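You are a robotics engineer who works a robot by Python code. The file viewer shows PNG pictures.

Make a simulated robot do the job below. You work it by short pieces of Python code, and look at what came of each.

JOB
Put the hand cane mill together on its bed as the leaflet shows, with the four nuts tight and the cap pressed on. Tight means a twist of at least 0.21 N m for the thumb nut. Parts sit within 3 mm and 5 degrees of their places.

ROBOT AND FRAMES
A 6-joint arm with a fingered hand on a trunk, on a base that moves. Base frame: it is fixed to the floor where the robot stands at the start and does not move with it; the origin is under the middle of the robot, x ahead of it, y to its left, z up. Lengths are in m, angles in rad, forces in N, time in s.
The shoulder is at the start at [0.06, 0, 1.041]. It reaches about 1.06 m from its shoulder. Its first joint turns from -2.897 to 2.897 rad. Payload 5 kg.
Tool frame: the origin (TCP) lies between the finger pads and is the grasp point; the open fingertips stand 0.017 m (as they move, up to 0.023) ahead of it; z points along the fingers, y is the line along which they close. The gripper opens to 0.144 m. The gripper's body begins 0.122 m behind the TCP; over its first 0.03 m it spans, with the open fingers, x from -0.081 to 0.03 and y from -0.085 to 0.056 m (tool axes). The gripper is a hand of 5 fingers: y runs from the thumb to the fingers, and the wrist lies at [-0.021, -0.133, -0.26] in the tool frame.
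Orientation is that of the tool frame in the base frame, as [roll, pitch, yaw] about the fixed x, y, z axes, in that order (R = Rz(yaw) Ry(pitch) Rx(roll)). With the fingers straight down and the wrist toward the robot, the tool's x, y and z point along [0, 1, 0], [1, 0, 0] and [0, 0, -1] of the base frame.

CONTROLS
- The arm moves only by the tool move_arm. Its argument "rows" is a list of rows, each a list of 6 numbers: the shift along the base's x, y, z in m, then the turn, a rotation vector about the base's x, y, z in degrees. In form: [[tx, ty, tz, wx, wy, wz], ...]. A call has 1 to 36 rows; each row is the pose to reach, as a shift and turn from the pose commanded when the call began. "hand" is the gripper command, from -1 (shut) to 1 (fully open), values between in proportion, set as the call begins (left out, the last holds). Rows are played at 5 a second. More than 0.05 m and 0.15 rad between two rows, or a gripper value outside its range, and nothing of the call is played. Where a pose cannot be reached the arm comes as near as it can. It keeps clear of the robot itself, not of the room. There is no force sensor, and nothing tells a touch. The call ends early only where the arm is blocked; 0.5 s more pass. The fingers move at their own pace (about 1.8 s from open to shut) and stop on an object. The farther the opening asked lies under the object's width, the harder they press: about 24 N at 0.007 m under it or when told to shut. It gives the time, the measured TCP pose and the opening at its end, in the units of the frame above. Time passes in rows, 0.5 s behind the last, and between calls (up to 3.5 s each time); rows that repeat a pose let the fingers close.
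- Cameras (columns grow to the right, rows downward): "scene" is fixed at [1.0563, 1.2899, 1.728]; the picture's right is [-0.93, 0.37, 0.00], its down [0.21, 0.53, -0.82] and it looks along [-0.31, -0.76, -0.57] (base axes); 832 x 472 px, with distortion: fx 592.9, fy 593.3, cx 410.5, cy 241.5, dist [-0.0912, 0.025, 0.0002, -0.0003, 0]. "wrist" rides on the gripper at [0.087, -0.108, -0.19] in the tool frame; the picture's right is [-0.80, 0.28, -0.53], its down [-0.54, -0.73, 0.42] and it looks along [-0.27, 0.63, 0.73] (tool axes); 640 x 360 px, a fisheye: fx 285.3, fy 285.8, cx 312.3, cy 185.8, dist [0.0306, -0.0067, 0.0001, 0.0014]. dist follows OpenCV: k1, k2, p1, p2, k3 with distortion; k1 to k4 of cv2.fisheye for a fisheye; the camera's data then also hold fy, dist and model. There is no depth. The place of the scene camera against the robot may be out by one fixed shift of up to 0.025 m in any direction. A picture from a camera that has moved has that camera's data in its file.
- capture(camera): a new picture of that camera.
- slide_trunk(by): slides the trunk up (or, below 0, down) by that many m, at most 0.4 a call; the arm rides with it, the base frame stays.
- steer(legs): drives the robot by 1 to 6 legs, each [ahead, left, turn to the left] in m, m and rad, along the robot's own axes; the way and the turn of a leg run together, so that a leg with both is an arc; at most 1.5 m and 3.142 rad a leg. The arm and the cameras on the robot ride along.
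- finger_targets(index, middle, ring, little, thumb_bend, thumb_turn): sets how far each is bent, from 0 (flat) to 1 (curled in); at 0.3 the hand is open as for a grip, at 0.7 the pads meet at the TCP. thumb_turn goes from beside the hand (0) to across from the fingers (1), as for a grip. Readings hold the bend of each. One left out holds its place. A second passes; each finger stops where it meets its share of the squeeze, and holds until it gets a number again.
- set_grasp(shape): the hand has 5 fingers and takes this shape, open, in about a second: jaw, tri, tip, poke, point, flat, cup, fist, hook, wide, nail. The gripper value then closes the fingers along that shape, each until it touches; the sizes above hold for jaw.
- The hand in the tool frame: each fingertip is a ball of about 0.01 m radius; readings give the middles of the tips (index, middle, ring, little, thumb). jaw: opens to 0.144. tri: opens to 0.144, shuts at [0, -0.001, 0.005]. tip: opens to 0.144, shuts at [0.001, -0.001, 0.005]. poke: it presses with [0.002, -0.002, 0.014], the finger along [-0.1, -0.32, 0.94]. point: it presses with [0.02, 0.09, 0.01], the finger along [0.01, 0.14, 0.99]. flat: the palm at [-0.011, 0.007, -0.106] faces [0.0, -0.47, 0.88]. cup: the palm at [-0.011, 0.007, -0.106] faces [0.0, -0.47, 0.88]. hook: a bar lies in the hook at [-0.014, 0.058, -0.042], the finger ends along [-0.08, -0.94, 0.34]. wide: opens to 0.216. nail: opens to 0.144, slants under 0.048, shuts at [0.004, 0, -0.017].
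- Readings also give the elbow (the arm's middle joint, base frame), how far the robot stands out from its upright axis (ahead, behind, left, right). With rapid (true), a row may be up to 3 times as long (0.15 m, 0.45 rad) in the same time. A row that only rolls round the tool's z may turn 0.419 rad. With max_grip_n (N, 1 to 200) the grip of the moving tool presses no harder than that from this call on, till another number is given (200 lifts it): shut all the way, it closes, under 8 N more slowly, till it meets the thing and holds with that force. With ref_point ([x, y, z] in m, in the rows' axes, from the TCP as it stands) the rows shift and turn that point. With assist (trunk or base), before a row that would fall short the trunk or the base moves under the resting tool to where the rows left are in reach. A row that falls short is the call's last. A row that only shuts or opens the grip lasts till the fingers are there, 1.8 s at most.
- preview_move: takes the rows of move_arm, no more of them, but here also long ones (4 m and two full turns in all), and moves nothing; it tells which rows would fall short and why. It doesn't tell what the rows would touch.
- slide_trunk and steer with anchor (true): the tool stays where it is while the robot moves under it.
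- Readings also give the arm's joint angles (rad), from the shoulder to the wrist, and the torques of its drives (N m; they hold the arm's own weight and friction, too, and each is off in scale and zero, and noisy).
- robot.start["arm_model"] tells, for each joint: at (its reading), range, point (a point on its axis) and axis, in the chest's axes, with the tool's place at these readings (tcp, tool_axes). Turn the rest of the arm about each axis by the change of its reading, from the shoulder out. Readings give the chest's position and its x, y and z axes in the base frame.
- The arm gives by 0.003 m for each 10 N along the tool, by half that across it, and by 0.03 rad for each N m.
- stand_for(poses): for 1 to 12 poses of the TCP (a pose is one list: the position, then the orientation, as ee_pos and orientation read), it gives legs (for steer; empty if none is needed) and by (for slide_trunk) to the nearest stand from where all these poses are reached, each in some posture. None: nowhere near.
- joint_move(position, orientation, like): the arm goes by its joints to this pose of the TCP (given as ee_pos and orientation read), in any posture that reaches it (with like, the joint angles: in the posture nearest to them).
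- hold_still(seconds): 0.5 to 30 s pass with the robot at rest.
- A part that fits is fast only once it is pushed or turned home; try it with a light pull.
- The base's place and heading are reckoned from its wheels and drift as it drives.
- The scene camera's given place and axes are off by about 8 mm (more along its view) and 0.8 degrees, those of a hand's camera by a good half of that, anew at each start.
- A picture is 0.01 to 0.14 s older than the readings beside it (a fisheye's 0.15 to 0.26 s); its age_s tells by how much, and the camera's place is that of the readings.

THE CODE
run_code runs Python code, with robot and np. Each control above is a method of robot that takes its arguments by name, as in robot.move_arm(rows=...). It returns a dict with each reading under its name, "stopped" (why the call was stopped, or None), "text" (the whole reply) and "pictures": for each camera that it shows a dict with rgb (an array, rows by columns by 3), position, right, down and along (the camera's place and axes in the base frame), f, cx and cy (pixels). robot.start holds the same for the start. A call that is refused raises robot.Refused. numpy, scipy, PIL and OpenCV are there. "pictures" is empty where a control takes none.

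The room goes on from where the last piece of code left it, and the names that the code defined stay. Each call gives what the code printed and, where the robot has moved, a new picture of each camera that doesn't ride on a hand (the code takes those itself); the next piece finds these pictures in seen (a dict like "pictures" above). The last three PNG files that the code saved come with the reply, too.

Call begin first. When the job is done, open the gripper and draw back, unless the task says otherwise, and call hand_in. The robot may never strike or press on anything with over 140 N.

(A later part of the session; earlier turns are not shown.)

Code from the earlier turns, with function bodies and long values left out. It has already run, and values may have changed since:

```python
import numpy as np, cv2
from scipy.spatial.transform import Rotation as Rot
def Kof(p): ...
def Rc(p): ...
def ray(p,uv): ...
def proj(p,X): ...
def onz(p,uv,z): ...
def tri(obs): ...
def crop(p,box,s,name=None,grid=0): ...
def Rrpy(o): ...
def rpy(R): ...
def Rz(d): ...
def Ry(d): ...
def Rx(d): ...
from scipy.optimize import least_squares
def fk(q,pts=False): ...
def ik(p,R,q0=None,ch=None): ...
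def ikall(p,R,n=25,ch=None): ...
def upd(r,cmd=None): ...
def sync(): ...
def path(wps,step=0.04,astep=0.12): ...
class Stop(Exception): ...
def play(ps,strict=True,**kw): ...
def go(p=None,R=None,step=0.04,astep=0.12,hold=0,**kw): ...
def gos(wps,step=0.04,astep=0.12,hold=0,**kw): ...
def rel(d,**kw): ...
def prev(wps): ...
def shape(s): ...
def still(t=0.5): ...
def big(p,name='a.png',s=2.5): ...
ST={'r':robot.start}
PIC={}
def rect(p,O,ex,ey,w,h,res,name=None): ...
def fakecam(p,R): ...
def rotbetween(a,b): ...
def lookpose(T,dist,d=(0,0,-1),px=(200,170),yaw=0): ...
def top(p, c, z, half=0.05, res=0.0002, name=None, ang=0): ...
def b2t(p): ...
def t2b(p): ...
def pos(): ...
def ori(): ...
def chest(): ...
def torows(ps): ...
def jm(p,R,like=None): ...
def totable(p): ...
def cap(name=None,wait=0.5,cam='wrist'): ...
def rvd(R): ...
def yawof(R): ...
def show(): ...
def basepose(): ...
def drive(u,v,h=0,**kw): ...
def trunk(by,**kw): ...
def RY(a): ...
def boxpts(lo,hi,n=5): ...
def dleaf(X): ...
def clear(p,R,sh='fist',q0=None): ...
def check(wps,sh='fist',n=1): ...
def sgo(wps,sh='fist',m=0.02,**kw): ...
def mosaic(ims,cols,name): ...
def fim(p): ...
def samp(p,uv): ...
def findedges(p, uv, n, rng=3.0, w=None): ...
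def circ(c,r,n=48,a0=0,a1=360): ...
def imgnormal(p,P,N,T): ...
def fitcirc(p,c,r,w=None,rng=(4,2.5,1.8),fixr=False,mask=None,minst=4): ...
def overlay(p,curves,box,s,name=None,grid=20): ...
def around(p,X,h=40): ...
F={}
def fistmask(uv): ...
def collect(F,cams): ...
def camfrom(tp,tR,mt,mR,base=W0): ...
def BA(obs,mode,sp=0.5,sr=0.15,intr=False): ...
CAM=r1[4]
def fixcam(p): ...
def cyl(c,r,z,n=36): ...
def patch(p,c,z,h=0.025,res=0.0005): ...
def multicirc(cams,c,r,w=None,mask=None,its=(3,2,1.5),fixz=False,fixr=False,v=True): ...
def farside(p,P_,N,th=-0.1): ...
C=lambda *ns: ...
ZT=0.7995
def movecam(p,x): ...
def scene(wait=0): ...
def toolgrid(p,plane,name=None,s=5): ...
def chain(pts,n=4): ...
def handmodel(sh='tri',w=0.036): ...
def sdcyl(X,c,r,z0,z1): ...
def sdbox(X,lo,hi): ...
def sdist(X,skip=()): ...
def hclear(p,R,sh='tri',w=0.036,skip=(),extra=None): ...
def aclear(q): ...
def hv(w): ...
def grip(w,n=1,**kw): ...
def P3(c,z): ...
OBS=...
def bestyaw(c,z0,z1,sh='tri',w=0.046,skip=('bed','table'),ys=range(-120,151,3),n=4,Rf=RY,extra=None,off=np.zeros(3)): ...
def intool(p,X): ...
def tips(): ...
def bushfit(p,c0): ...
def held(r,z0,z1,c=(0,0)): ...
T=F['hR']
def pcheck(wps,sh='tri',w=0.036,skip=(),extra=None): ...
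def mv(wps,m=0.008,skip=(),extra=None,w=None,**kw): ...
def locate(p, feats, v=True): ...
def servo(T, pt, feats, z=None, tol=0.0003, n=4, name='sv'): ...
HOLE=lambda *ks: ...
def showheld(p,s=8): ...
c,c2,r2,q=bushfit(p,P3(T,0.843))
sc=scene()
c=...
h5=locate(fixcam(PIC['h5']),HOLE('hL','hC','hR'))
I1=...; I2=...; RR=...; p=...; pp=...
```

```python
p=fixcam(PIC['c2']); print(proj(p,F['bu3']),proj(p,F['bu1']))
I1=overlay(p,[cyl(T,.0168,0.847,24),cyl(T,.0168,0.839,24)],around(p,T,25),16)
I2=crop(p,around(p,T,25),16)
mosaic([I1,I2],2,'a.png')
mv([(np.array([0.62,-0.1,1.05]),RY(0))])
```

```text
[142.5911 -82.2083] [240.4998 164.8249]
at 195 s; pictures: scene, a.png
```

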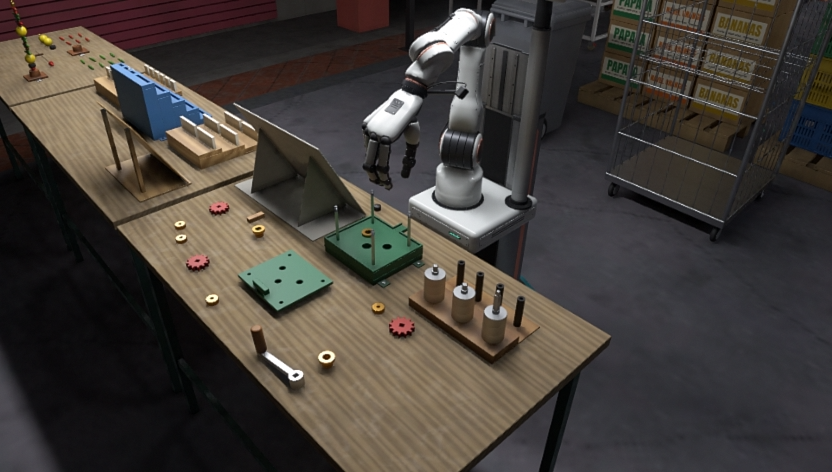

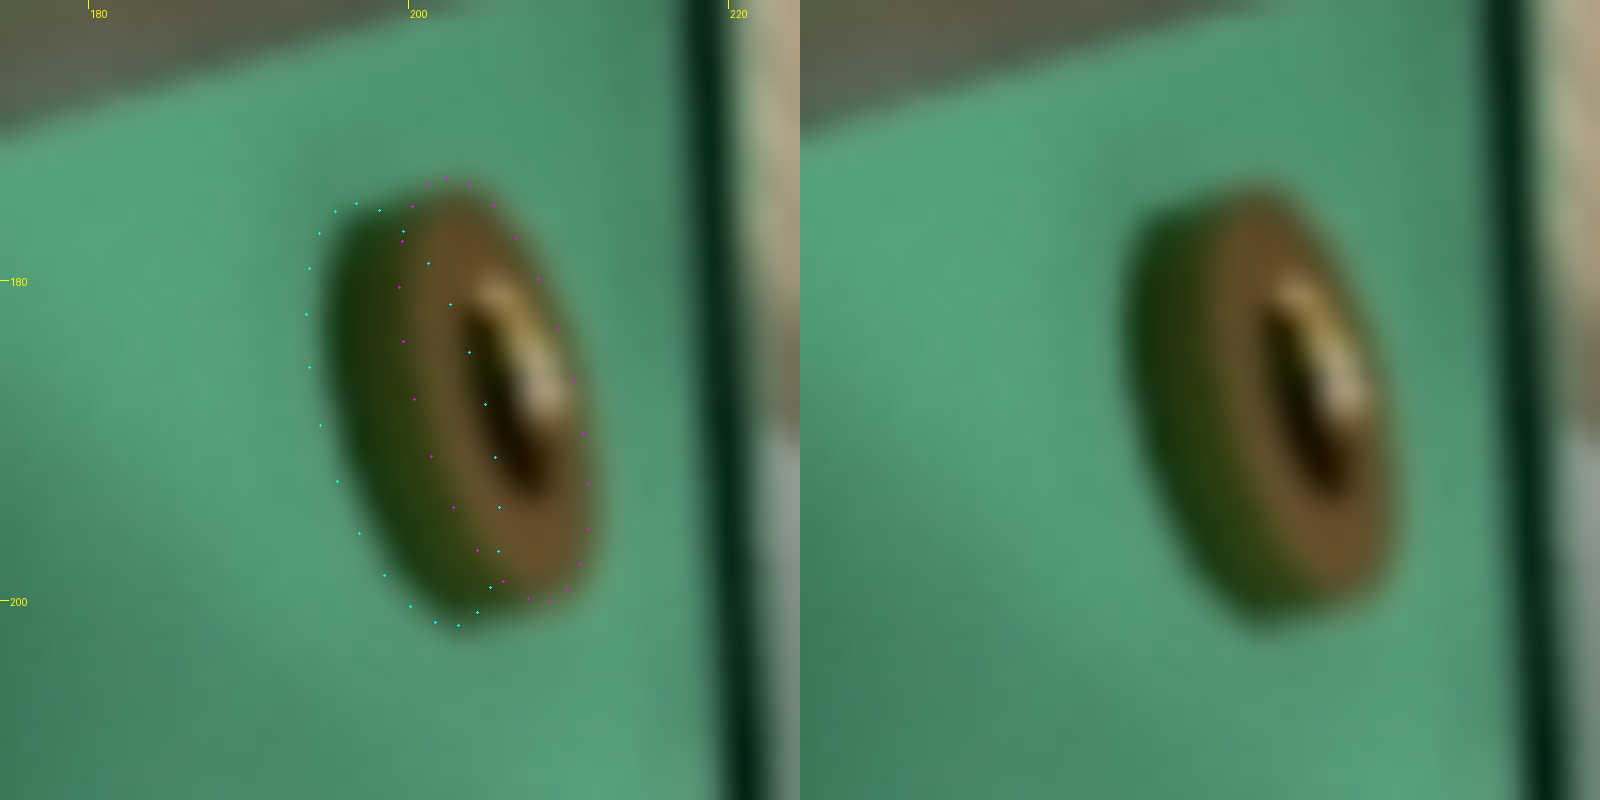

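```python
OBS['bR']=('c',F['hR'],0.017,0.8,0.847)
print(bestyaw(F['bu3'],0.825,0.9,w=0.048,skip=('bu3','table'),ys=range(-30,70,5)))
for y in (0,10,20,30,40): print(y,pcheck([(P3(F['bu3'],1.0),RY(y)),(P3(F['bu3'],0.825),None)],'tri',0.048,('bu3','table')))
```

```text
[((0.0264, 'crank'), 65), ((0.0066, 'crank'), -30), ((0.0056, 'crank'), -15)]
0 ((0.0012, 'crank'), 0.0208, 0.191, 1.08, 1.86, array([-0.46,  1.  ,  0.  ,  0.66, -0.63,  1.08,  0.3 ]))
10 ((0.0001, 'crank'), 0.0184, 0.181, 0.98, 1.86, array([-0.43,  0.97,  0.  ,  0.71, -0.47,  0.98,  0.08]))
20 ((0.0002, 'crank'), 0.0185, 0.168, 0.96, 1.86, array([-0.4 ,  0.97,  0.  ,  0.7 , -0.29,  0.96, -0.19]))
30 ((0.0014, 'crank'), 0.0211, 0.155, 0.99, 1.86, array([-0.37,  1.  ,  0.  ,  0.65, -0.14,  0.99, -0.48]))
40 ((0.0064, 'crank'), 0.026, 0.139, 1.03, 1.86, array([-0.34,  1.08,  0.  ,  0.52, -0.04,  1.11, -0.75]))
at 195 s; pictures: none, as the robot has not moved
```

```python
c0,C0=chest()
for dz in (0,0.06,0.12):
    print(dz,[(y,ik(P3(F['bu3'],z),RY(y),[-0.4,0.8,0,0.8,-0.3,0.9,-np.radians(y-15)],(c0+[0,0,dz],C0))[0][3].round(2)) for y in (-30,-15,45,55,65) for z in (0.824,0.9)])
print([(y,hclear(P3(F['bu3'],0.824),RY(y),'tri',0.046,('bu3','table'))) for y in (-40,-30,-15,45,50,55,65)])
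```

```text
0 [(-30, np.float64(0.21)), (-30, np.float64(0.21)), (-15, np.float64(0.42)), (-15, np.float64(0.21)), (45, np.float64(0.4)), (45, np.float64(0.21)), (55, np.float64(0.21)), (55, np.float64(0.21)), (65, np.float64(0.21)), (65, np.float64(0.21))]
0.06 [(-30, np.float64(0.21)), (-30, np.float64(0.21)), (-15, np.float64(0.6)), (-15, np.float64(0.3)), (45, np.float64(0.59)), (45, np.float64(0.21)), (55, np.float64(0.21)), (55, np.float64(0.21)), (65, np.float64(0.21)), (65, np.float64(0.21))]
0.12 [(-30, np.float64(0.21)), (-30, np.float64(0.21)), (-15, np.float64(0.67)), (-15, np.float64(0.57)), (45, np.float64(0.66)), (45, np.float64(0.55)), (55, np.float64(0.41)), (55, np.float64(0.21)), (65, np.float64(0.21)), (65, np.float64(0.21))]
[(-40, (0.0088, 'crank')), (-30, (0.0065, 'crank')), (-15, (0.0054, 'crank')), (45, (0.0101, 'crank')), (50, (0.0144, 'crank')), (55, (0.0184, 'crank')), (65, (0.0263, 'crank'))]
at 195 s; pictures: none, as the robot has not moved
```

```python
trunk(0.12,anchor=True)
def rezero(n=3):
    # re-estimate the commanded pose from the two noisy readings
    p=fixcam(cap()); ST['p']=p['tp'].copy(); ST['R']=p['tR'].copy()
rezero()
def center(fit,zt,OFF=np.array([-0.0006,0.0005,0]),name='hv'):
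    p=fixcam(cap(name)); c=fit(p)
    d=c-p['tR']@OFF-p['tp']; d[2]=zt-p['tp'][2]
    print('  part',c,'in tool',(intool(p,c)*1e3).round(1),'move',(d*1e3).round(1)); return p,c,d
def fitb(k): return lambda p: fitcirc(p,F[k],.0168,fixr=True,mask=lambda P_,N,uv:farside(p,P_,N))[0]
R=RY(48); grip(0.048)
mv([(np.array([0.8,-0.02,1.03]),R),(P3(F['bu3'],0.9)-[0.02,0.01,0],R),(P3(F['bu3'],0.86),R)]); show()
p,c,d=center(fitb('bu3'),0.8245)
mv([(ST['p']+d,None)],skip=('bu3','table'),step=0.015,m=0.006); show()
p,c,d=center(fitb('bu3'),0.8245)
overlay(p,[cyl(c,.0168,c[2])],(250,170,370,310),5,'a.png');
```

```text
t 202.1 pos [0.9732 0.0733 0.8579] err mm [ 0.2  0.2 -2.1] rot err [-0.16  0.3   0.06] yaw 48.1 w 0.0478 q [-0.32  1.16  0.    0.56  0.12  1.03 -0.97] 
  part [0.9736 0.073  0.823 ] in tool [-0.4  0.7 36.1] move [ -0.2   0.2 -34.6]
t 204.4 pos [0.9713 0.0733 0.8257] err mm [-1.5 -0.   0.3] rot err [-0.08  0.22  0.06] yaw 48.1 w 0.0478 q [-0.32  1.18  0.    0.61  0.17  0.96 -0.98] 
  part [0.9727 0.0733 0.823 ] in tool [-0.1  0.4  2.3] move [-0.4  0.3 -0.8]
at 205 s; pictures: scene, a.png
```

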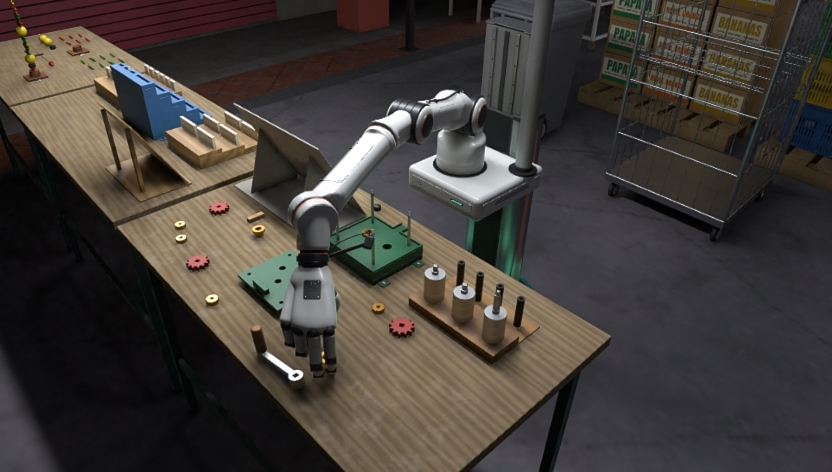

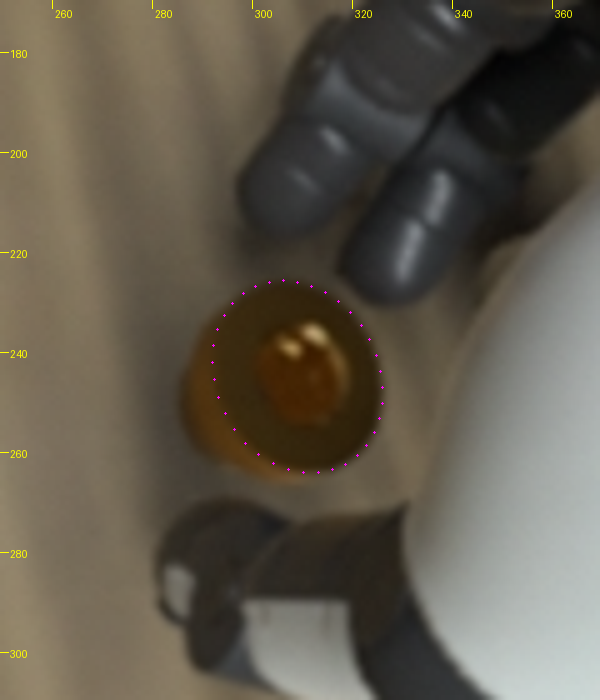

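```python
lib11=r'''
def handmask(p,grow=1.5):
    rd=p['read']; sh=rd['shape'] if rd['shape'] in('tri','tip','nail','jaw') else 'tri'
    ft=np.array(rd['fingertips']); w=ft[0,1]-ft[4,1]-0.021
    H=handmodel(sh,w); H=H[H[:,2]>-0.15]
    H=H[H[:,3]>0.007]
    X=H[:,:3]@p['tR'].T+p['tp']; uv=proj(p,X); d=np.linalg.norm(X-p['position'],axis=1)
    return uv,np.arcsin(np.clip(H[:,3]/d,0,1))*285*1.05+grow
def free(p,uv,hm):
    return (np.linalg.norm(uv[:,None]-hm[0][None],axis=2)>hm[1][None]).all(1)&(uv[:,0]>4)&(uv[:,1]>4)&(uv[:,1]<p['rgb'].shape[0]-5)
def sil(p,c,segs,A=np.eye(3),n=48,tops=()):
    # outline points of stacked cylinders (r,z0,z1) about the axis A[:,2] through c, in part axes
    PP=[];NN=[];TT=[];hulls=[];own=[]
    cl=A.T@(p['position']-c); a0=np.arctan2(cl[1],cl[0]); dist=np.hypot(cl[0],cl[1])
    for i,(r,z0,z1) in enumerate(segs):
        pts=[]
        for z in (z0,z1):
            P_,N=circ([0,0,z],r,max(16,int(n*min(1,r/0.015)))); PP.append(P_);NN.append(N);TT.append(np.cross([0,0,1],N)); pts.append(P_); own+=[i]*len(P_)
        if dist>r*1.05:
            for s in (1,-1):
                a=a0+s*np.arccos(r/dist); N=np.array([np.cos(a),np.sin(a),0]); m=max(2,int((z1-z0)/0.003)); zs=np.linspace(z0,z1,m+2)[1:-1]
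                P_=r*N+np.outer(zs,[0,0,1]); PP.append(P_);NN.append(np.tile(N,(m,1)));TT.append(np.tile([0,0,1.],(m,1))); own+=[i]*m
        hulls.append(cv2.convexHull(proj(p,np.vstack(pts)@A.T+c).astype(np.float32)))
    PP,NN,TT=np.vstack(PP),np.vstack(NN),np.vstack(TT)
    uv=proj(p,PP@A.T+c)
    keep=np.array([all(cv2.pointPolygonTest(h,(float(u),float(v)),True)<0.15 for h in hulls) for u,v in uv])
    PP,NN,TT=PP[keep],NN[keep],TT[keep]
    for r,z in tops:
        P_,N=circ([0,0,z],r,max(16,int(n*min(1,r/0.012)))); PP=np.vstack([PP,P_]); NN=np.vstack([NN,N]); TT=np.vstack([TT,np.cross([0,0,1],N)])
    return PP,NN,TT
def fitsil(ps,c,segs,A=np.eye(3),tops=(),its=(3,2,1.3),dof='xy',occ=None,minst=2.5,v=True):
    ps=ps if isinstance(ps,list) else [ps]
    c=np.array(c,float); A=A.copy(); pri=np.array([1e-2 if k in dof else 1e3 for k in 'xyzab'])
    for g in its:
        E=[]
        for p in ps:
            P_,N,T_=sil(p,c,segs,A,tops=tops); uv,n=imgnormal(p,P_@A.T+c,N@A.T,T_@A.T)
            ok=free(p,uv,handmask(p)) if p['model']=='fisheye' else np.ones(len(uv),bool)
            if occ: ok&=~occ(p,P_@A.T+c,uv)
            if not ok.any(): continue
            e,st=findedges(p,uv[ok],n[ok],g); k=st>minst
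            E.append((p,P_[ok][k],e[k],n[ok][k],np.minimum(1,st[k]/10)**.5))
        def f(x):
            B=Rot.from_rotvec(np.radians([x[3],x[4],0])).as_matrix()@A
            return np.concatenate([((proj(p,P_@B.T+c+x[:3]*1e-3)-e)*n).sum(1)*w for p,P_,e,n,w in E if len(e)]+[x*pri])
        s=least_squares(f,np.zeros(5),loss='cauchy',f_scale=0.35); c=c+s.x[:3]*1e-3; A=Rot.from_rotvec(np.radians([s.x[3],s.x[4],0])).as_matrix()@A
    if v: print('  fit',c,'tilt',rvd(A)[:2].round(1),'res %.2f n %d'%(np.median(np.abs(s.fun[:-5])),len(s.fun)-5))
    return c,A,[P_@A.T+c for p,P_,e,n,w in E]
BUSH=[(.0169,-.008,0),(.0113,-.0238,-.008)]
'''
exec(lib11); open('lib11.py','w').write(lib11)
c,A,pts=fitsil(p,c,BUSH); print('free',intool(p,c)*1e3)
I0=overlay(p,pts,(270,205,345,285),8)
grip(0,1,max_grip_n=7); still(1); print(tips()); del OBS['bu3']
zt=intool(p,c)[2]
mv([(ST['p']+[-0.01,-0.005,0.04],None)],step=0.012,skip=('table',),m=0.005); show()
p=fixcam(cap('h6')); c,A,pts=fitsil(p,p['tp']+p['tR']@[-0.0006,0.0003,zt],BUSH); PT=intool(p,c); print(PT*1e3)
h4=fixcam(PIC['h4']); c4,A,pts4=fitsil(h4,h4['tp']+h4['tR']@[-0.0006,0.0003,0.0029],BUSH); print('first bush',intool(h4,c4)*1e3)
mosaic([I0,overlay(p,pts,(270,205,345,285),8),overlay(h4,pts4,(270,205,345,285),8)],3,'a.png')
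```

```text
fit [0.9728 0.0733 0.823 ] tilt [0. 0.] res 0.18 n 58
free [-0.1541  0.4533  2.3303]
[[12.9, 21.5, 6.3], [-12.4, 20.2, 4.2], [0.2, -25.8, 4.3]]
t 208.5 pos [0.9637 0.0681 0.865 ] err mm [ 0.9 -0.3 -0.4] rot err [-0.04  0.27 -0.  ] yaw 48.0 w 0.0244 q [-0.31  1.08  0.    0.69  0.16  0.97 -0.99] 
  fit [0.9637 0.0676 0.8634] tilt [-0. -0.] res 0.22 n 26
[-0.3499 -0.4091  2.3337]
  fit [0.8745 0.0318 0.852 ] tilt [ 0. -0.] res 0.19 n 24
first bush [-0.9254  0.172   2.9009]
at 209 s; pictures: scene, a.png
```

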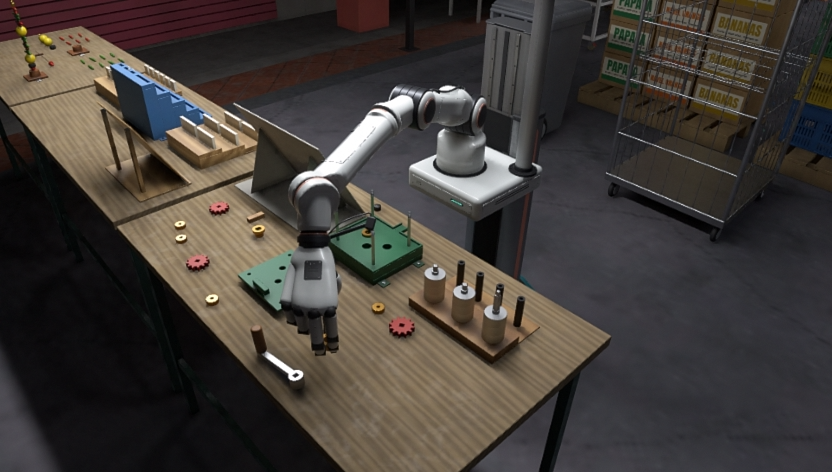

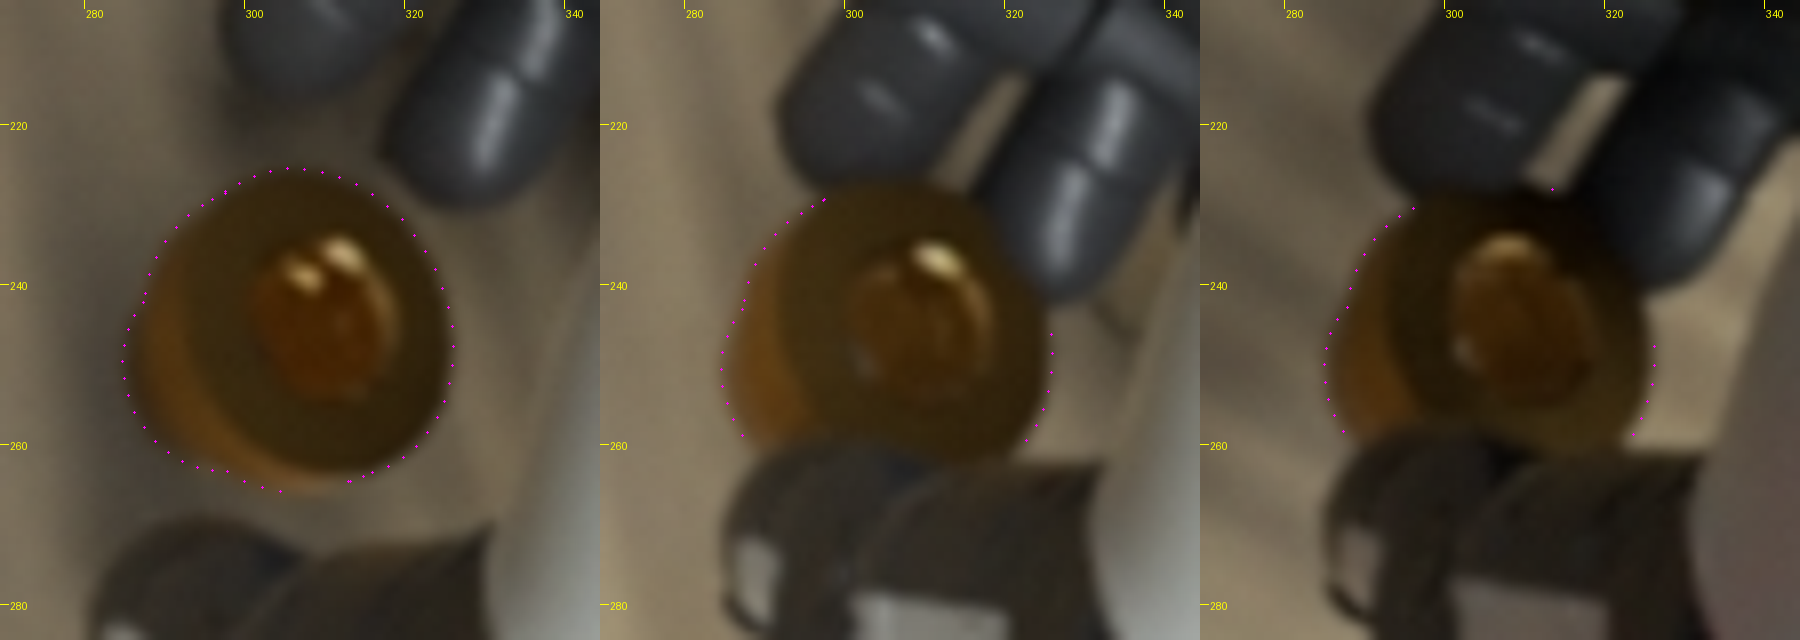

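```python
T=F['hC']; R=RY(-29); ex_=held(.012,.003,.015)
print(bestyaw(T,0.859,0.96,w=0.044,ys=range(-120,61,2)))
mv([(np.array([0.88,0.02,0.93]),None),(np.array([0.78,-0.06,1.0]),RY(10)),(P3(T,1.0)-R@PT,R),(P3(T,0.89)-R@PT,R)],skip=('bed','table'),extra=ex_); show()
p=locate(fixcam(cap('h7')),HOLE('hL','hC'))
cb,A,ptb=fitsil(p,P3(F['hR'],.847),BUSH[:1]); 
c,A,pts=fitsil(p,p['tp']+p['tR']@PT,BUSH); print(intool(p,c)*1e3)
overlay(p,pts+ptb+[cyl(F[k],.0122,.839) for k in('hL','hC')],(170,170,370,350),5,'a.png');
```

```text
[((0.0118, 'sBR'), -30), ((0.0106, 'sBR'), -68), ((0.0031, 'bR'), 16), ((-0.0027, 'bR'), 60)]
t 213.7 pos [ 0.6677 -0.1581  0.8921] err mm [ 0.4  0.8 -0.2] rot err [0.23 0.18 0.28] yaw -28.7 w 0.0237 q [-0.42  0.04  0.    2.24 -1.11  0.75  1.42] 
  seen-known mm [[-0.13, 0.36]]
  fit [ 0.6291 -0.1976  0.847 ] tilt [ 0. -0.] res 0.18 n 16
  fit [ 0.6661 -0.1583  0.8898] tilt [ 0. -0.] res 0.36 n 23
[ 0.298  -1.5899  2.3401]
at 214 s; pictures: scene, a.png
```

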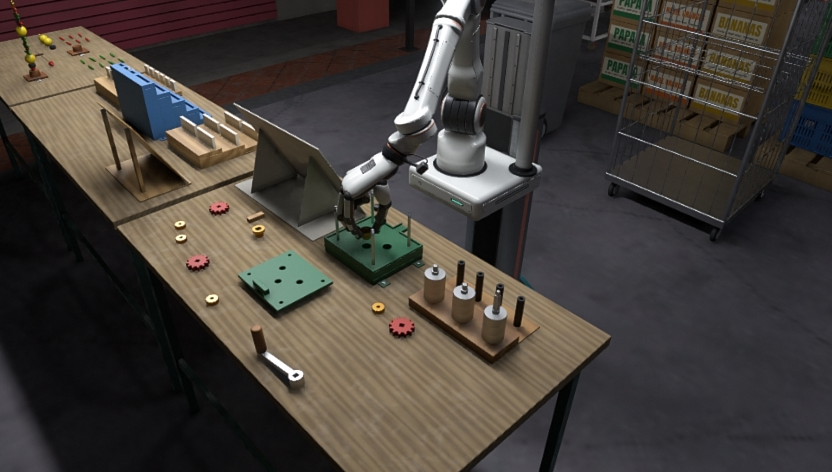

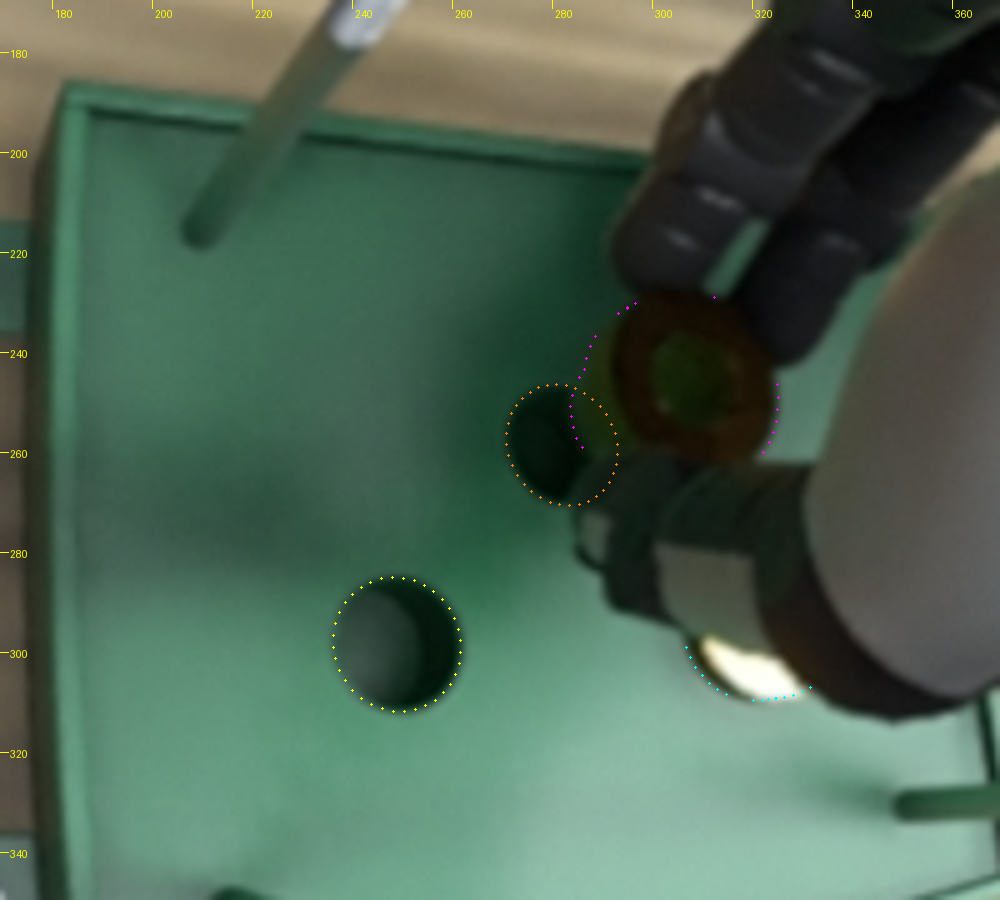

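```python
def gam(p,g=0.5):
    q=dict(p); q['rgb']=(255*(p['rgb']/255.)**g).astype(np.uint8); return q
def bushov(x,pt,s=10):
    X=x['tp']+x['tR']@pt; Z=-x['tR'][:,2]
    return overlay(gam(x),[cyl(X,.0168,X[2]),cyl(X,.0085,X[2],16),cyl(X,.0113,X[2]-.0238,24)],(270,210,340,280),s)
mosaic([bushov(fixcam(PIC['h6']),PT,12),bushov(p,PT,12)],2,'a.png')
```

```text
at 214 s; pictures: a.png
```

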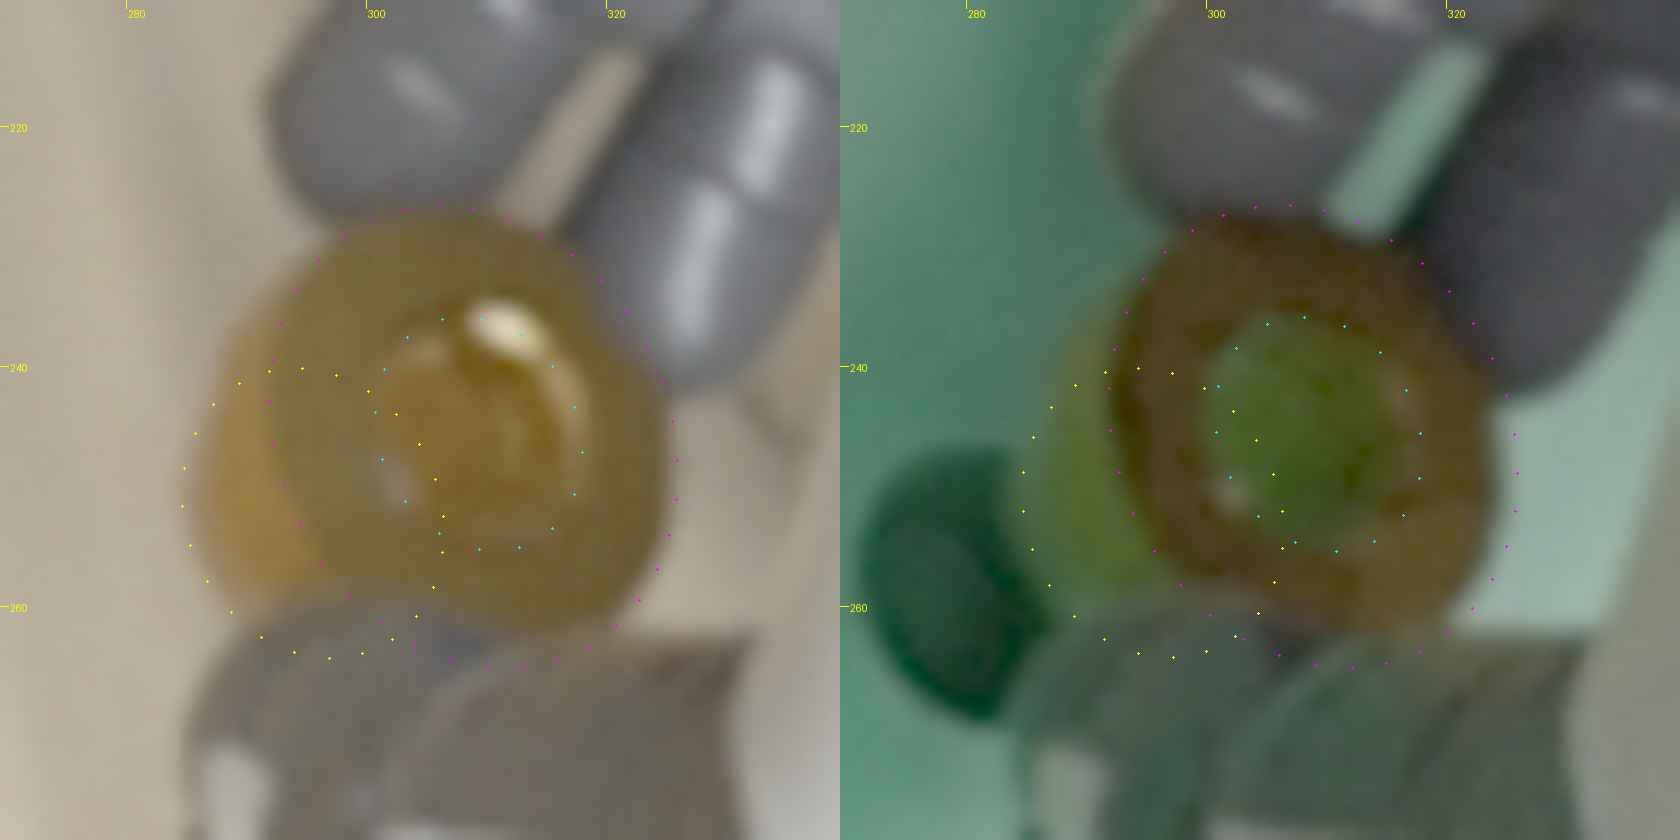

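```python
PT=np.array([0.0001,-0.0008,0.0023])
rel([0,0,-0.022],step=0.012)
p=servo(T,PT,HOLE('hL'),n=3,tol=0.0005)
X=p['tp']+p['tR']@PT; I1=showheld(gam(p,.6))
rel([0,0,0.8565-X[2]],step=0.004); show(); print(tips())
p=servo(T,PT,HOLE('hL'),n=1)
mosaic([I1,showheld(gam(p,.6))],2,'a.png')
```

```text
seen-known mm [[0.55, 0.13]]
  point [ 0.6669 -0.1587  0.8677] off mm [-0.06 -0.3   0.  ] tilt [0.21 0.18]
t 216.5 pos [ 0.6683 -0.1589  0.8594] err mm [ 0.9 -0.   0.3] rot err [0.23 0.18 0.28] yaw -28.7 w 0.0238 q [-0.42  0.11  0.    2.26 -1.2   0.69  1.57] 
[[13.1, 20.0, 5.7], [-11.4, 21.4, 4.9], [-0.5, -25.6, 4.3]]
  seen-known mm [[-0.69, 0.01]]
  point [ 0.6668 -0.1585  0.8568] off mm [ 0.01 -0.51  0.  ] tilt [0.22 0.23]
at 217 s; pictures: scene, a.png
```

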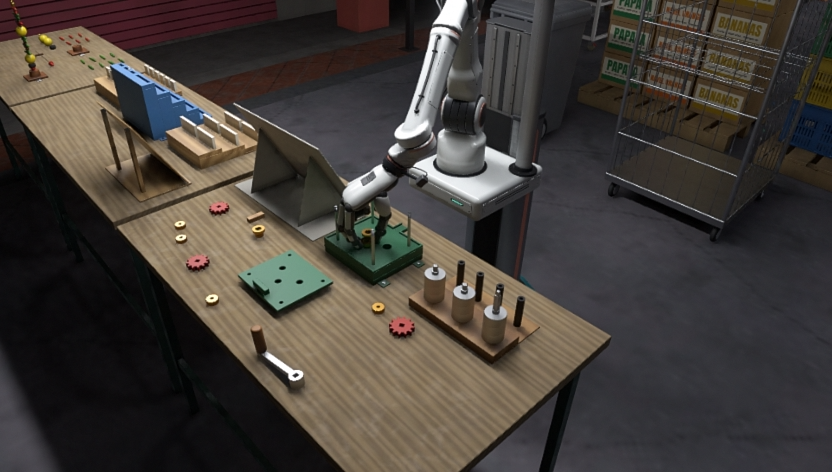

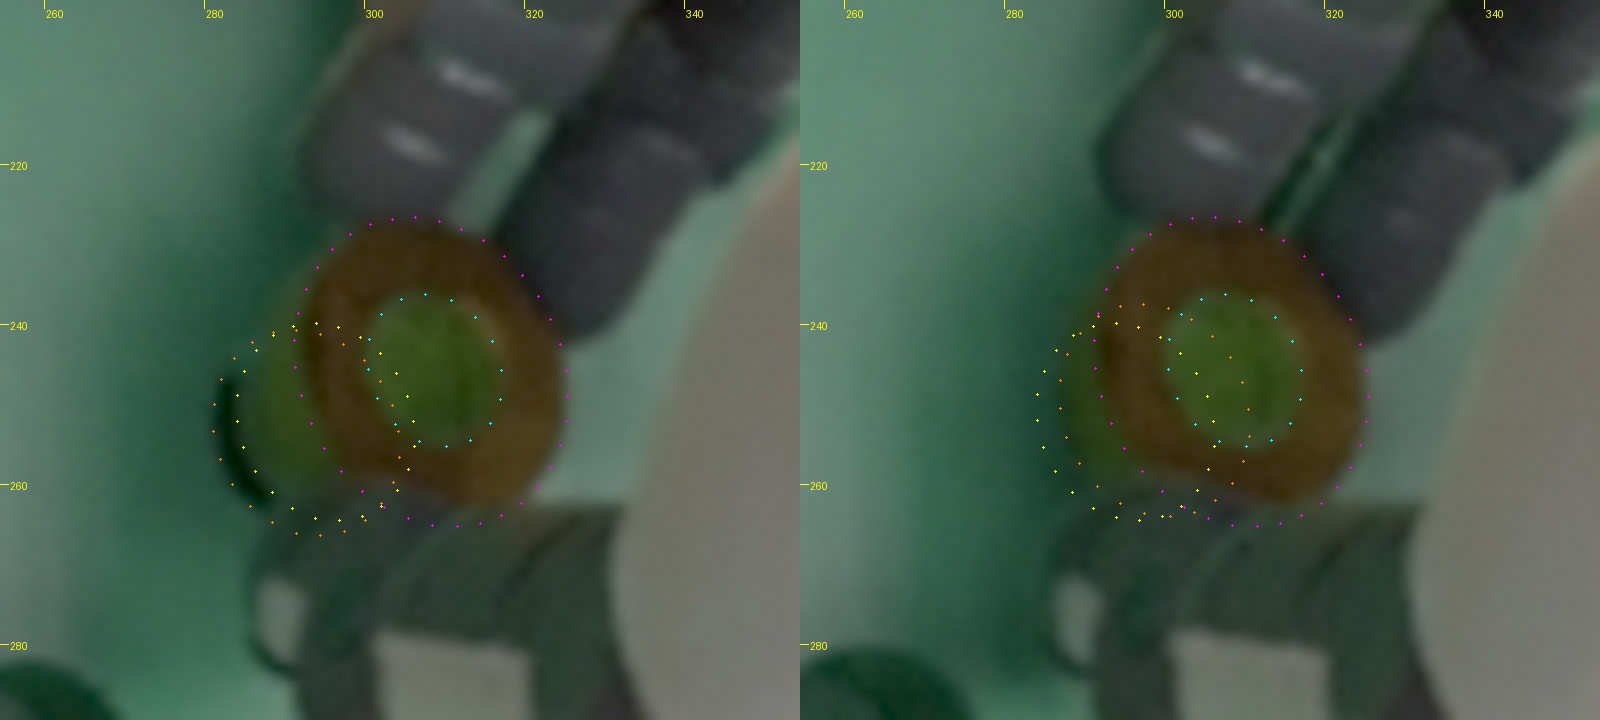

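```python
grip(0.044,3)
mv([(P3(ST['p'],0.93),None)],skip=('bed','table','bR'),step=0.015,m=0.005)
p=locate(fixcam(cap('c4')),HOLE('hL'))
cC,A,pt1=fitsil(p,P3(F['hC'],.847),BUSH[:1]); cR,A,pt2=fitsil(p,P3(F['hR'],.847),BUSH[:1]); print(cC-F['hC'],cR-F['hR'])
overlay(p,pt1+pt2,(190,210,350,340),5,'a.png')
mv([(P3(ST['p'],1.0),None)],skip=('bed','table'),m=0.005)
OBS['bC']=('c',F['hC'],0.017,0.8,0.847)
# supports behind the leaflet
pc=CAM['p1']
for uv in ((145,259.5),(257,254),(94.5,254),(282.5,246.5)): print(onz(pc,uv,ZT+.002))
for y in (-40,-60,-80,-100): print(y,pcheck([(np.array([0.7,-0.15,1.05]),RY(y)),(np.array([0.85,-0.25,0.98]),None),(np.array([0.85,-0.42,0.93]),None),(P3(F['bu1'],0.9),None),(P3(F['bu1'],0.825),None)],'tri',0.048,('bu1','table')))
```

```text
seen-known mm [[-0.38, 0.37]]
  fit [ 0.6667 -0.1593  0.847 ] tilt [ 0. -0.] res 0.07 n 51
  fit [ 0.6287 -0.1977  0.847 ] tilt [-0. -0.] res 0.25 n 15
[-0.     -0.0003  0.0079] [-0.0003 -0.0015  0.008 ]
[ 0.715  -0.4052  0.8015]
[ 0.7134 -0.6561  0.8015]
[ 0.7245 -0.3188  0.8015]
[ 0.7259 -0.7368  0.8015]
-40 ((-0.0249, 'leaf'), 0.0, -0.032, 0.45, 2.07, array([ 0.18,  0.49,  0.  ,  1.83, -1.03,  0.45,  1.2 ]))
-60 ((0.0005, 'leaf'), 0.0, -0.012, 0.77, 2.06, array([ 0.1 ,  0.54,  0.  ,  1.74, -1.12,  0.77,  1.44]))
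-80 ((0.0162, 'wedge'), 0.0, 0.008, 1.09, 2.07, array([ 0.06,  0.64,  0.  ,  1.59, -1.11,  1.09,  1.55]))
-100 ((0.0188, 'wedge'), 0.0, 0.024, 1.08, 2.07, array([ 0.04,  0.75,  0.  ,  1.39, -1.1 ,  1.42,  1.62]))
at 221 s; pictures: scene, a.png
```

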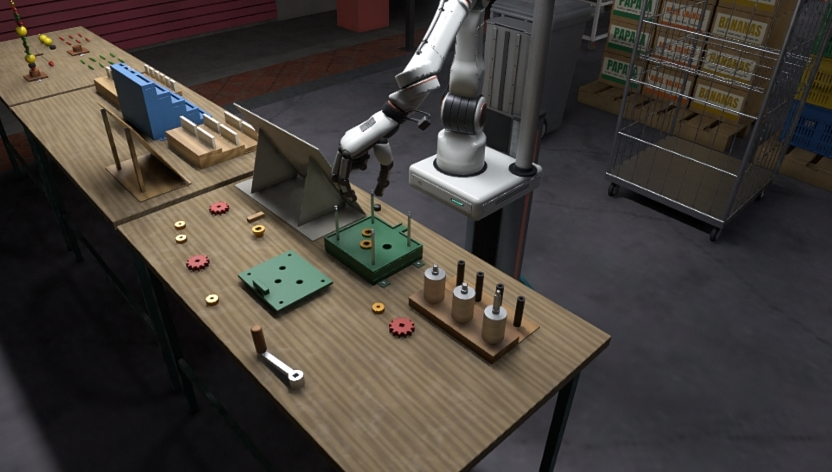

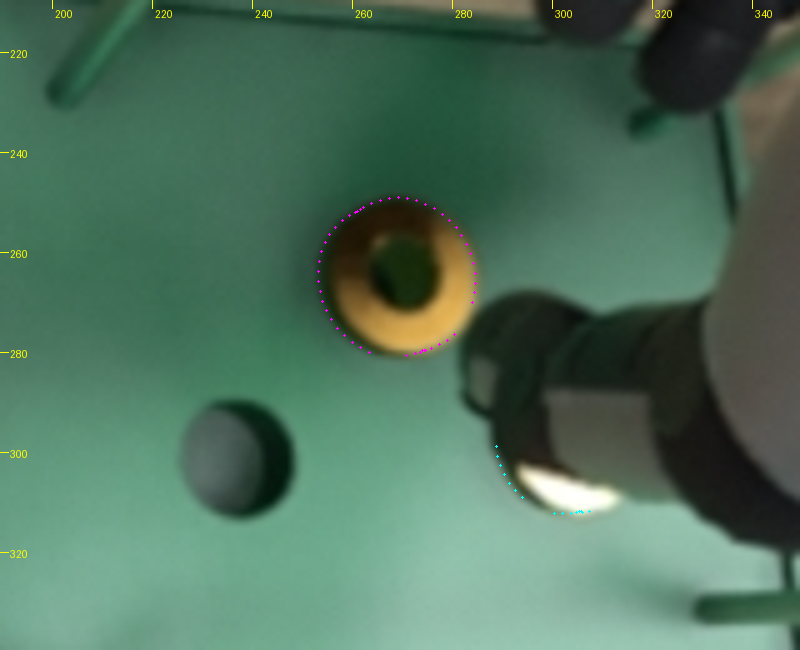

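```python
OBS['sup1']=('b',(0.67,-0.409,0.8),(0.717,-0.401,1.04)); OBS['sup2']=('b',(0.67,-0.66,0.8),(0.717,-0.652,1.04)); OBS['standfoot']=('b',(0.54,-0.737,0.79),(0.727,-0.318,0.803))
R=RY(-100)
mv([(np.array([0.7,-0.15,1.05]),R)])
trunk(0.11,anchor=True); rezero(); grip(0.048)
W_=[(np.array([0.85,-0.25,0.98]),R),(np.array([0.85,-0.42,0.93]),None),(P3(F['bu1'],0.9),None),(P3(F['bu1'],0.865),None)]
print(pcheck(W_+[(P3(F['bu1'],0.825),None)],'tri',0.048,('bu1','table')))
mv(W_,m=0.015); show()
p=fixcam(cap('hv')); c,A,pts=fitsil(p,F['bu1'],BUSH,its=(5,3,2,1.3)); F['bu1']=c; print(intool(p,c))
overlay(p,pts,(200,140,400,340),4,'a.png');
```

```text
((0.0188, 'wedge'), 0.0, 0.042, 1.26, 1.54, array([ 0.04,  0.92,  0.  ,  1.38, -1.1 ,  1.26,  1.8 ]))
t 231.9 pos [ 0.8191 -0.4378  0.8662] err mm [-0.8 -0.4  1.2] rot err [ 0.07 -0.13 -0.11] yaw -100.1 w 0.0473 q [ 0.04  0.85  0.    1.4  -1.09  1.31  1.74] 
  fit [ 0.8183 -0.4407  0.823 ] tilt [-0. -0.] res 0.19 n 41
[-0.0001  0.0033  0.0426]
at 232 s; pictures: scene, a.png
```

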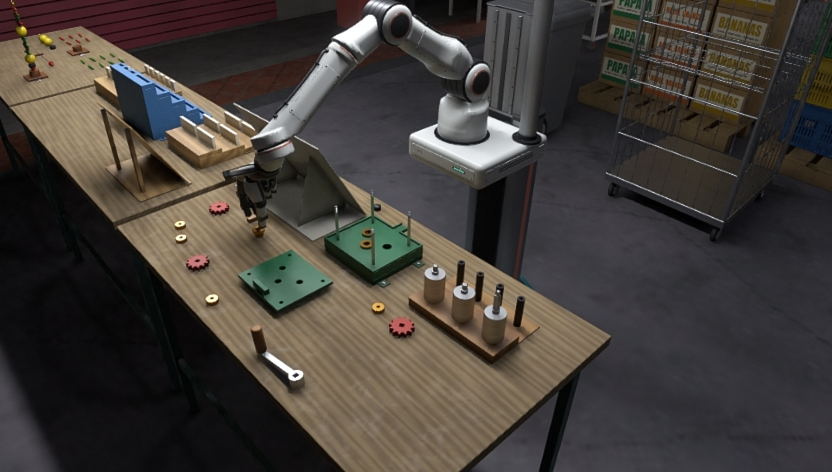

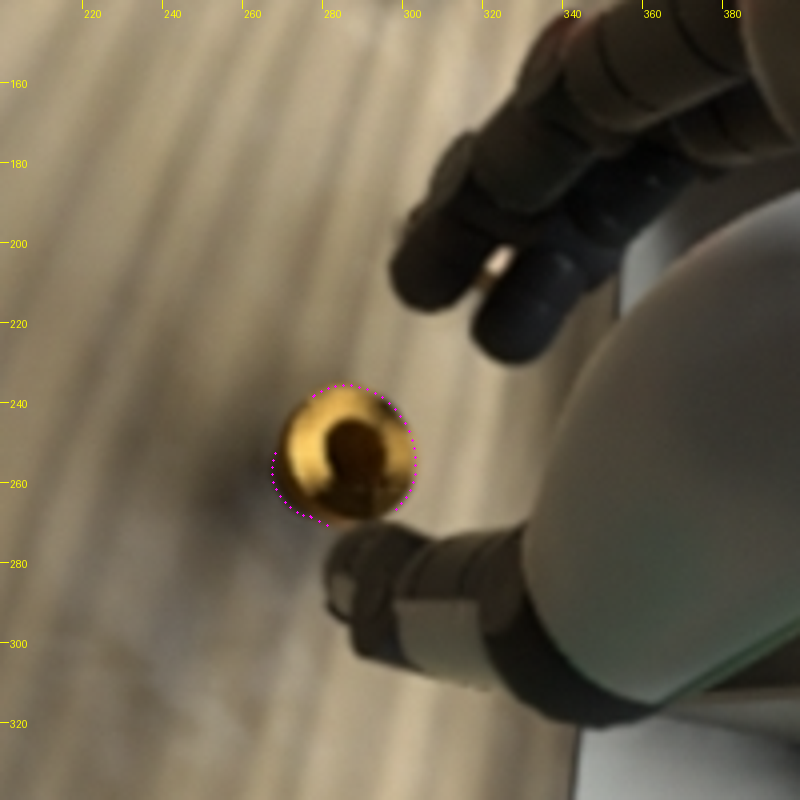

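```python
def fitB(k): return lambda p: fitsil(p,F[k],BUSH,v=False)[0]
p,c,d=center(fitB('bu1'),0.8245)
mv([(ST['p']+d,None)],skip=('bu1','table'),step=0.015,m=0.006)
p,c,d=center(fitB('bu1'),0.8245); zt=intool(p,c)[2]
grip(0,1,max_grip_n=7); still(1); print(tips()); del OBS['bu1']
mv([(ST['p']+[0.01,0.0,0.05],None)],step=0.012,skip=('table',),m=0.005)
p=fixcam(cap('h8')); c,A,pts=fitsil(p,p['tp']+p['tR']@[-0.0006,0.0003,zt],BUSH); PT=intool(p,c); print(PT*1e3)
I0=bushov(p,PT,10)
T=F['hL']; R=RY(-78)
mv([(np.array([0.85,-0.42,0.93]),None),(np.array([0.85,-0.25,0.98]),None),(np.array([0.72,-0.13,1.0]),R),(P3(T,1.0)-R@PT,R),(P3(T,0.91)-R@PT,R)],skip=('bed','table'),extra=ex_); show()
p=locate(fixcam(cap('h9')),HOLE('hL'))
mosaic([I0,bushov(p,PT,10)],2,'a.png'); big(p,'b.png',2);
```

```text
part [ 0.8184 -0.4408  0.823 ] in tool [ 0.1  3.4 42.7] move [  0.2  -2.9 -41.2]
  part [ 0.8182 -0.4411  0.823 ] in tool [-0.6  0.4  1.7] move [-0.   0.1 -0.2]
[[12.7, 22.9, 5.6], [-11.6, 21.8, 7.2], [0.3, -23.7, 4.1]]
  fit [ 0.8291 -0.4429  0.8738] tilt [-0. -0.] res 0.14 n 24
[0.0971 1.9178 1.7016]
t 243.0 pos [ 0.6289 -0.1183  0.9118] err mm [-0.2  1.1  0.1] rot err [-0.19  0.19  0.  ] yaw -78.0 w 0.024 q [-0.62  0.43  0.    1.98 -1.03  1.32  2.02] 
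  seen-known mm [[0.09, 0.71]]
at 243 s; pictures: scene, a.png, b.png
```

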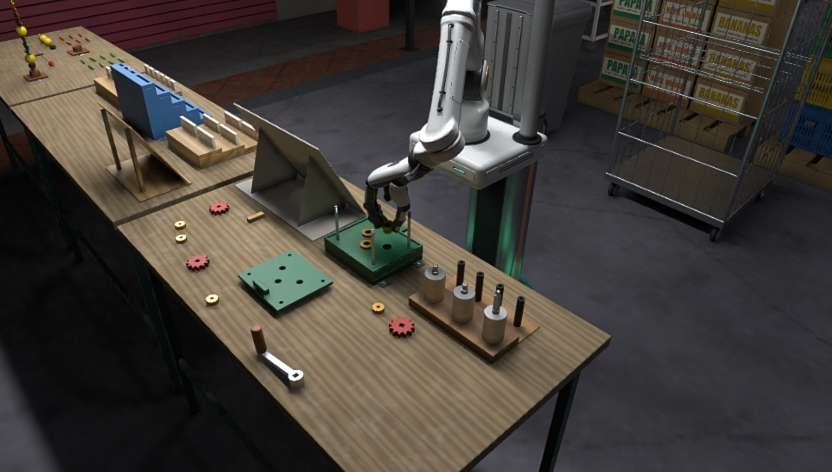

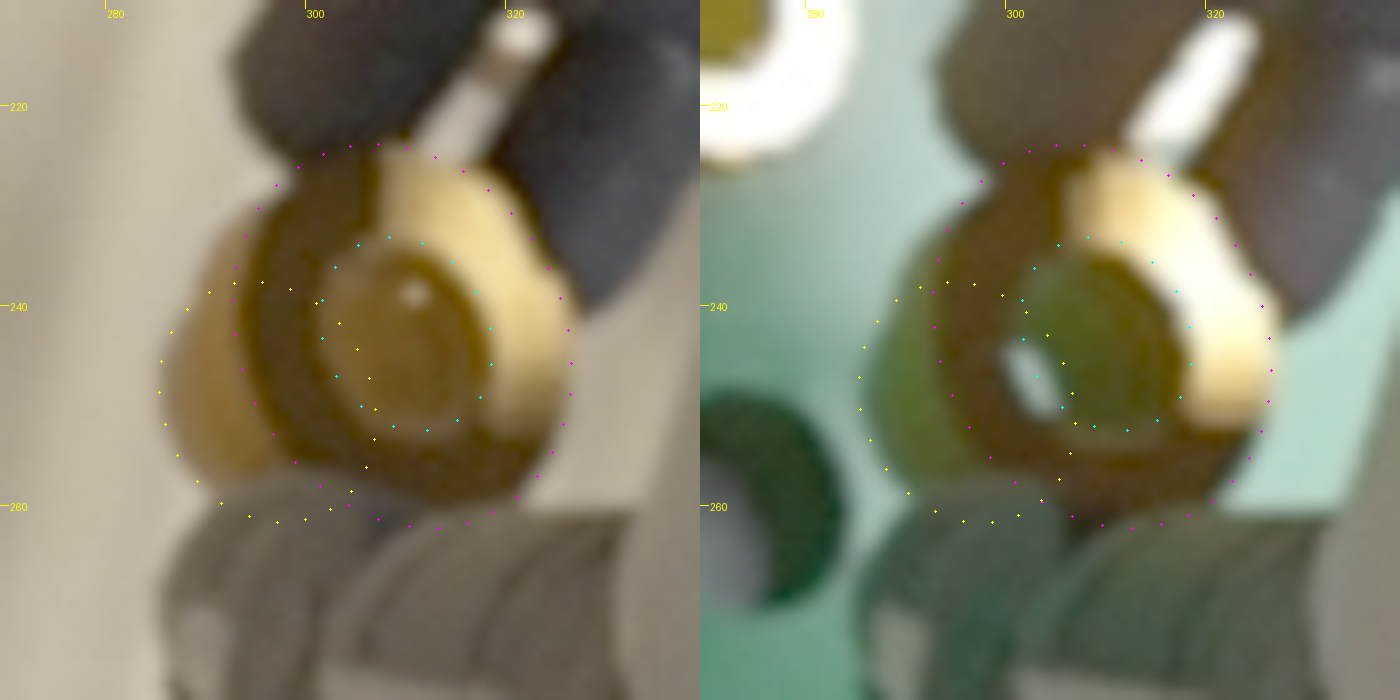

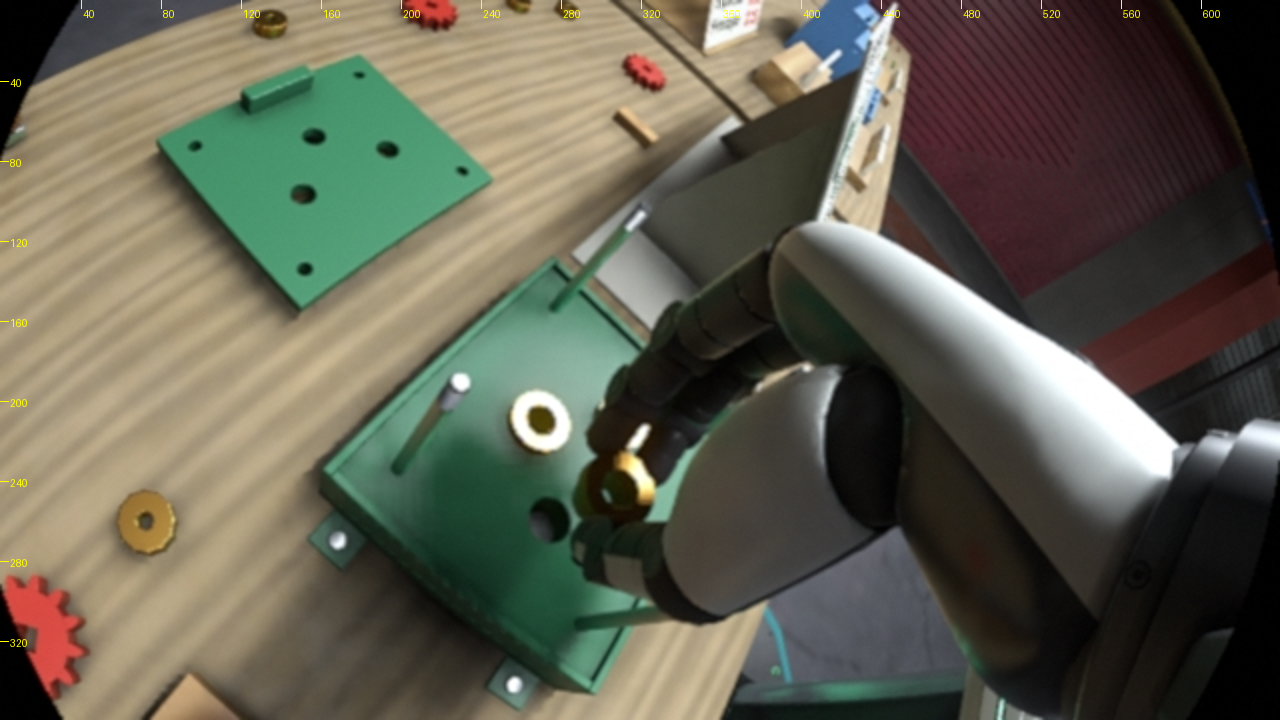

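```python
WB=(0,0,-1)
lg={'lFL':[('r0',(122,250.5)),('r1',(207,294)),('b4',(97,54)),('b6',(64,179))],'lBL':[('r0',(187,290)),('s0',(201.5,303.5)),('s2',(225.5,262)),('b4',(183,10))],
    'lFR':[('b1',(145,186)),('p1',(73,345))],'lBR':[('b1',(211.5,231)),('p0',(134,292)),('p1',(65.5,268))]}
for k,o in lg.items():
    X,e=tri([(CAM[n],np.array(uv)) for n,uv in o]); print(k,X); F[k],r=multicirc(C(*[n for n,_ in o]),X,.004,WB)
for k,ns in (('sFL',('b0','b1','b3','b4','b6')),('sBL',('b0','b1','b2','b4','b5')),('sFR',('b0','b1','b2','b3','b4','b6')),('sBR',('b1','b2','b3','b4','p0'))):
    print(k,F[k]); multicirc(C(*ns),F[k],.004,None,mask=lambda p,P_,N:farside(p,P_,N,-0.15),its=(2,1.5,1.2))
```

```text
lFL [ 0.5847 -0.0467  0.8049]
  circle [585.42 -47.03 804.59   4.25] res 0.18 194
lBL [ 0.7047 -0.0484  0.8046]
  circle [704.94 -48.36 804.25   4.08] res 0.2 194
lFR [ 0.5813 -0.2711  0.7969]
  circle [ 583.58 -270.39  803.32    4.31] res 0.14 98
lBR [ 0.7027 -0.272   0.8033]
  circle [ 703.28 -271.58  804.74    4.15] res 0.19 136
sFL [ 0.5854 -0.0862  0.9422]
  circle [585.18 -86.6  942.79   3.02] res 0.17 170
sBL [ 0.7055 -0.0882  0.9405]
  circle [704.88 -87.42 942.67   2.82] res 0.15 149
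sFR [ 0.5836 -0.2306  0.9411]
  circle [ 584.44 -230.04  943.32    3.07] res 0.14 180
sBR [ 0.7037 -0.2315  0.9411]
  circle [ 704.01 -231.38  942.76    2.96] res 0.11 151
at 243 s; pictures: none, as the robot has not moved
```

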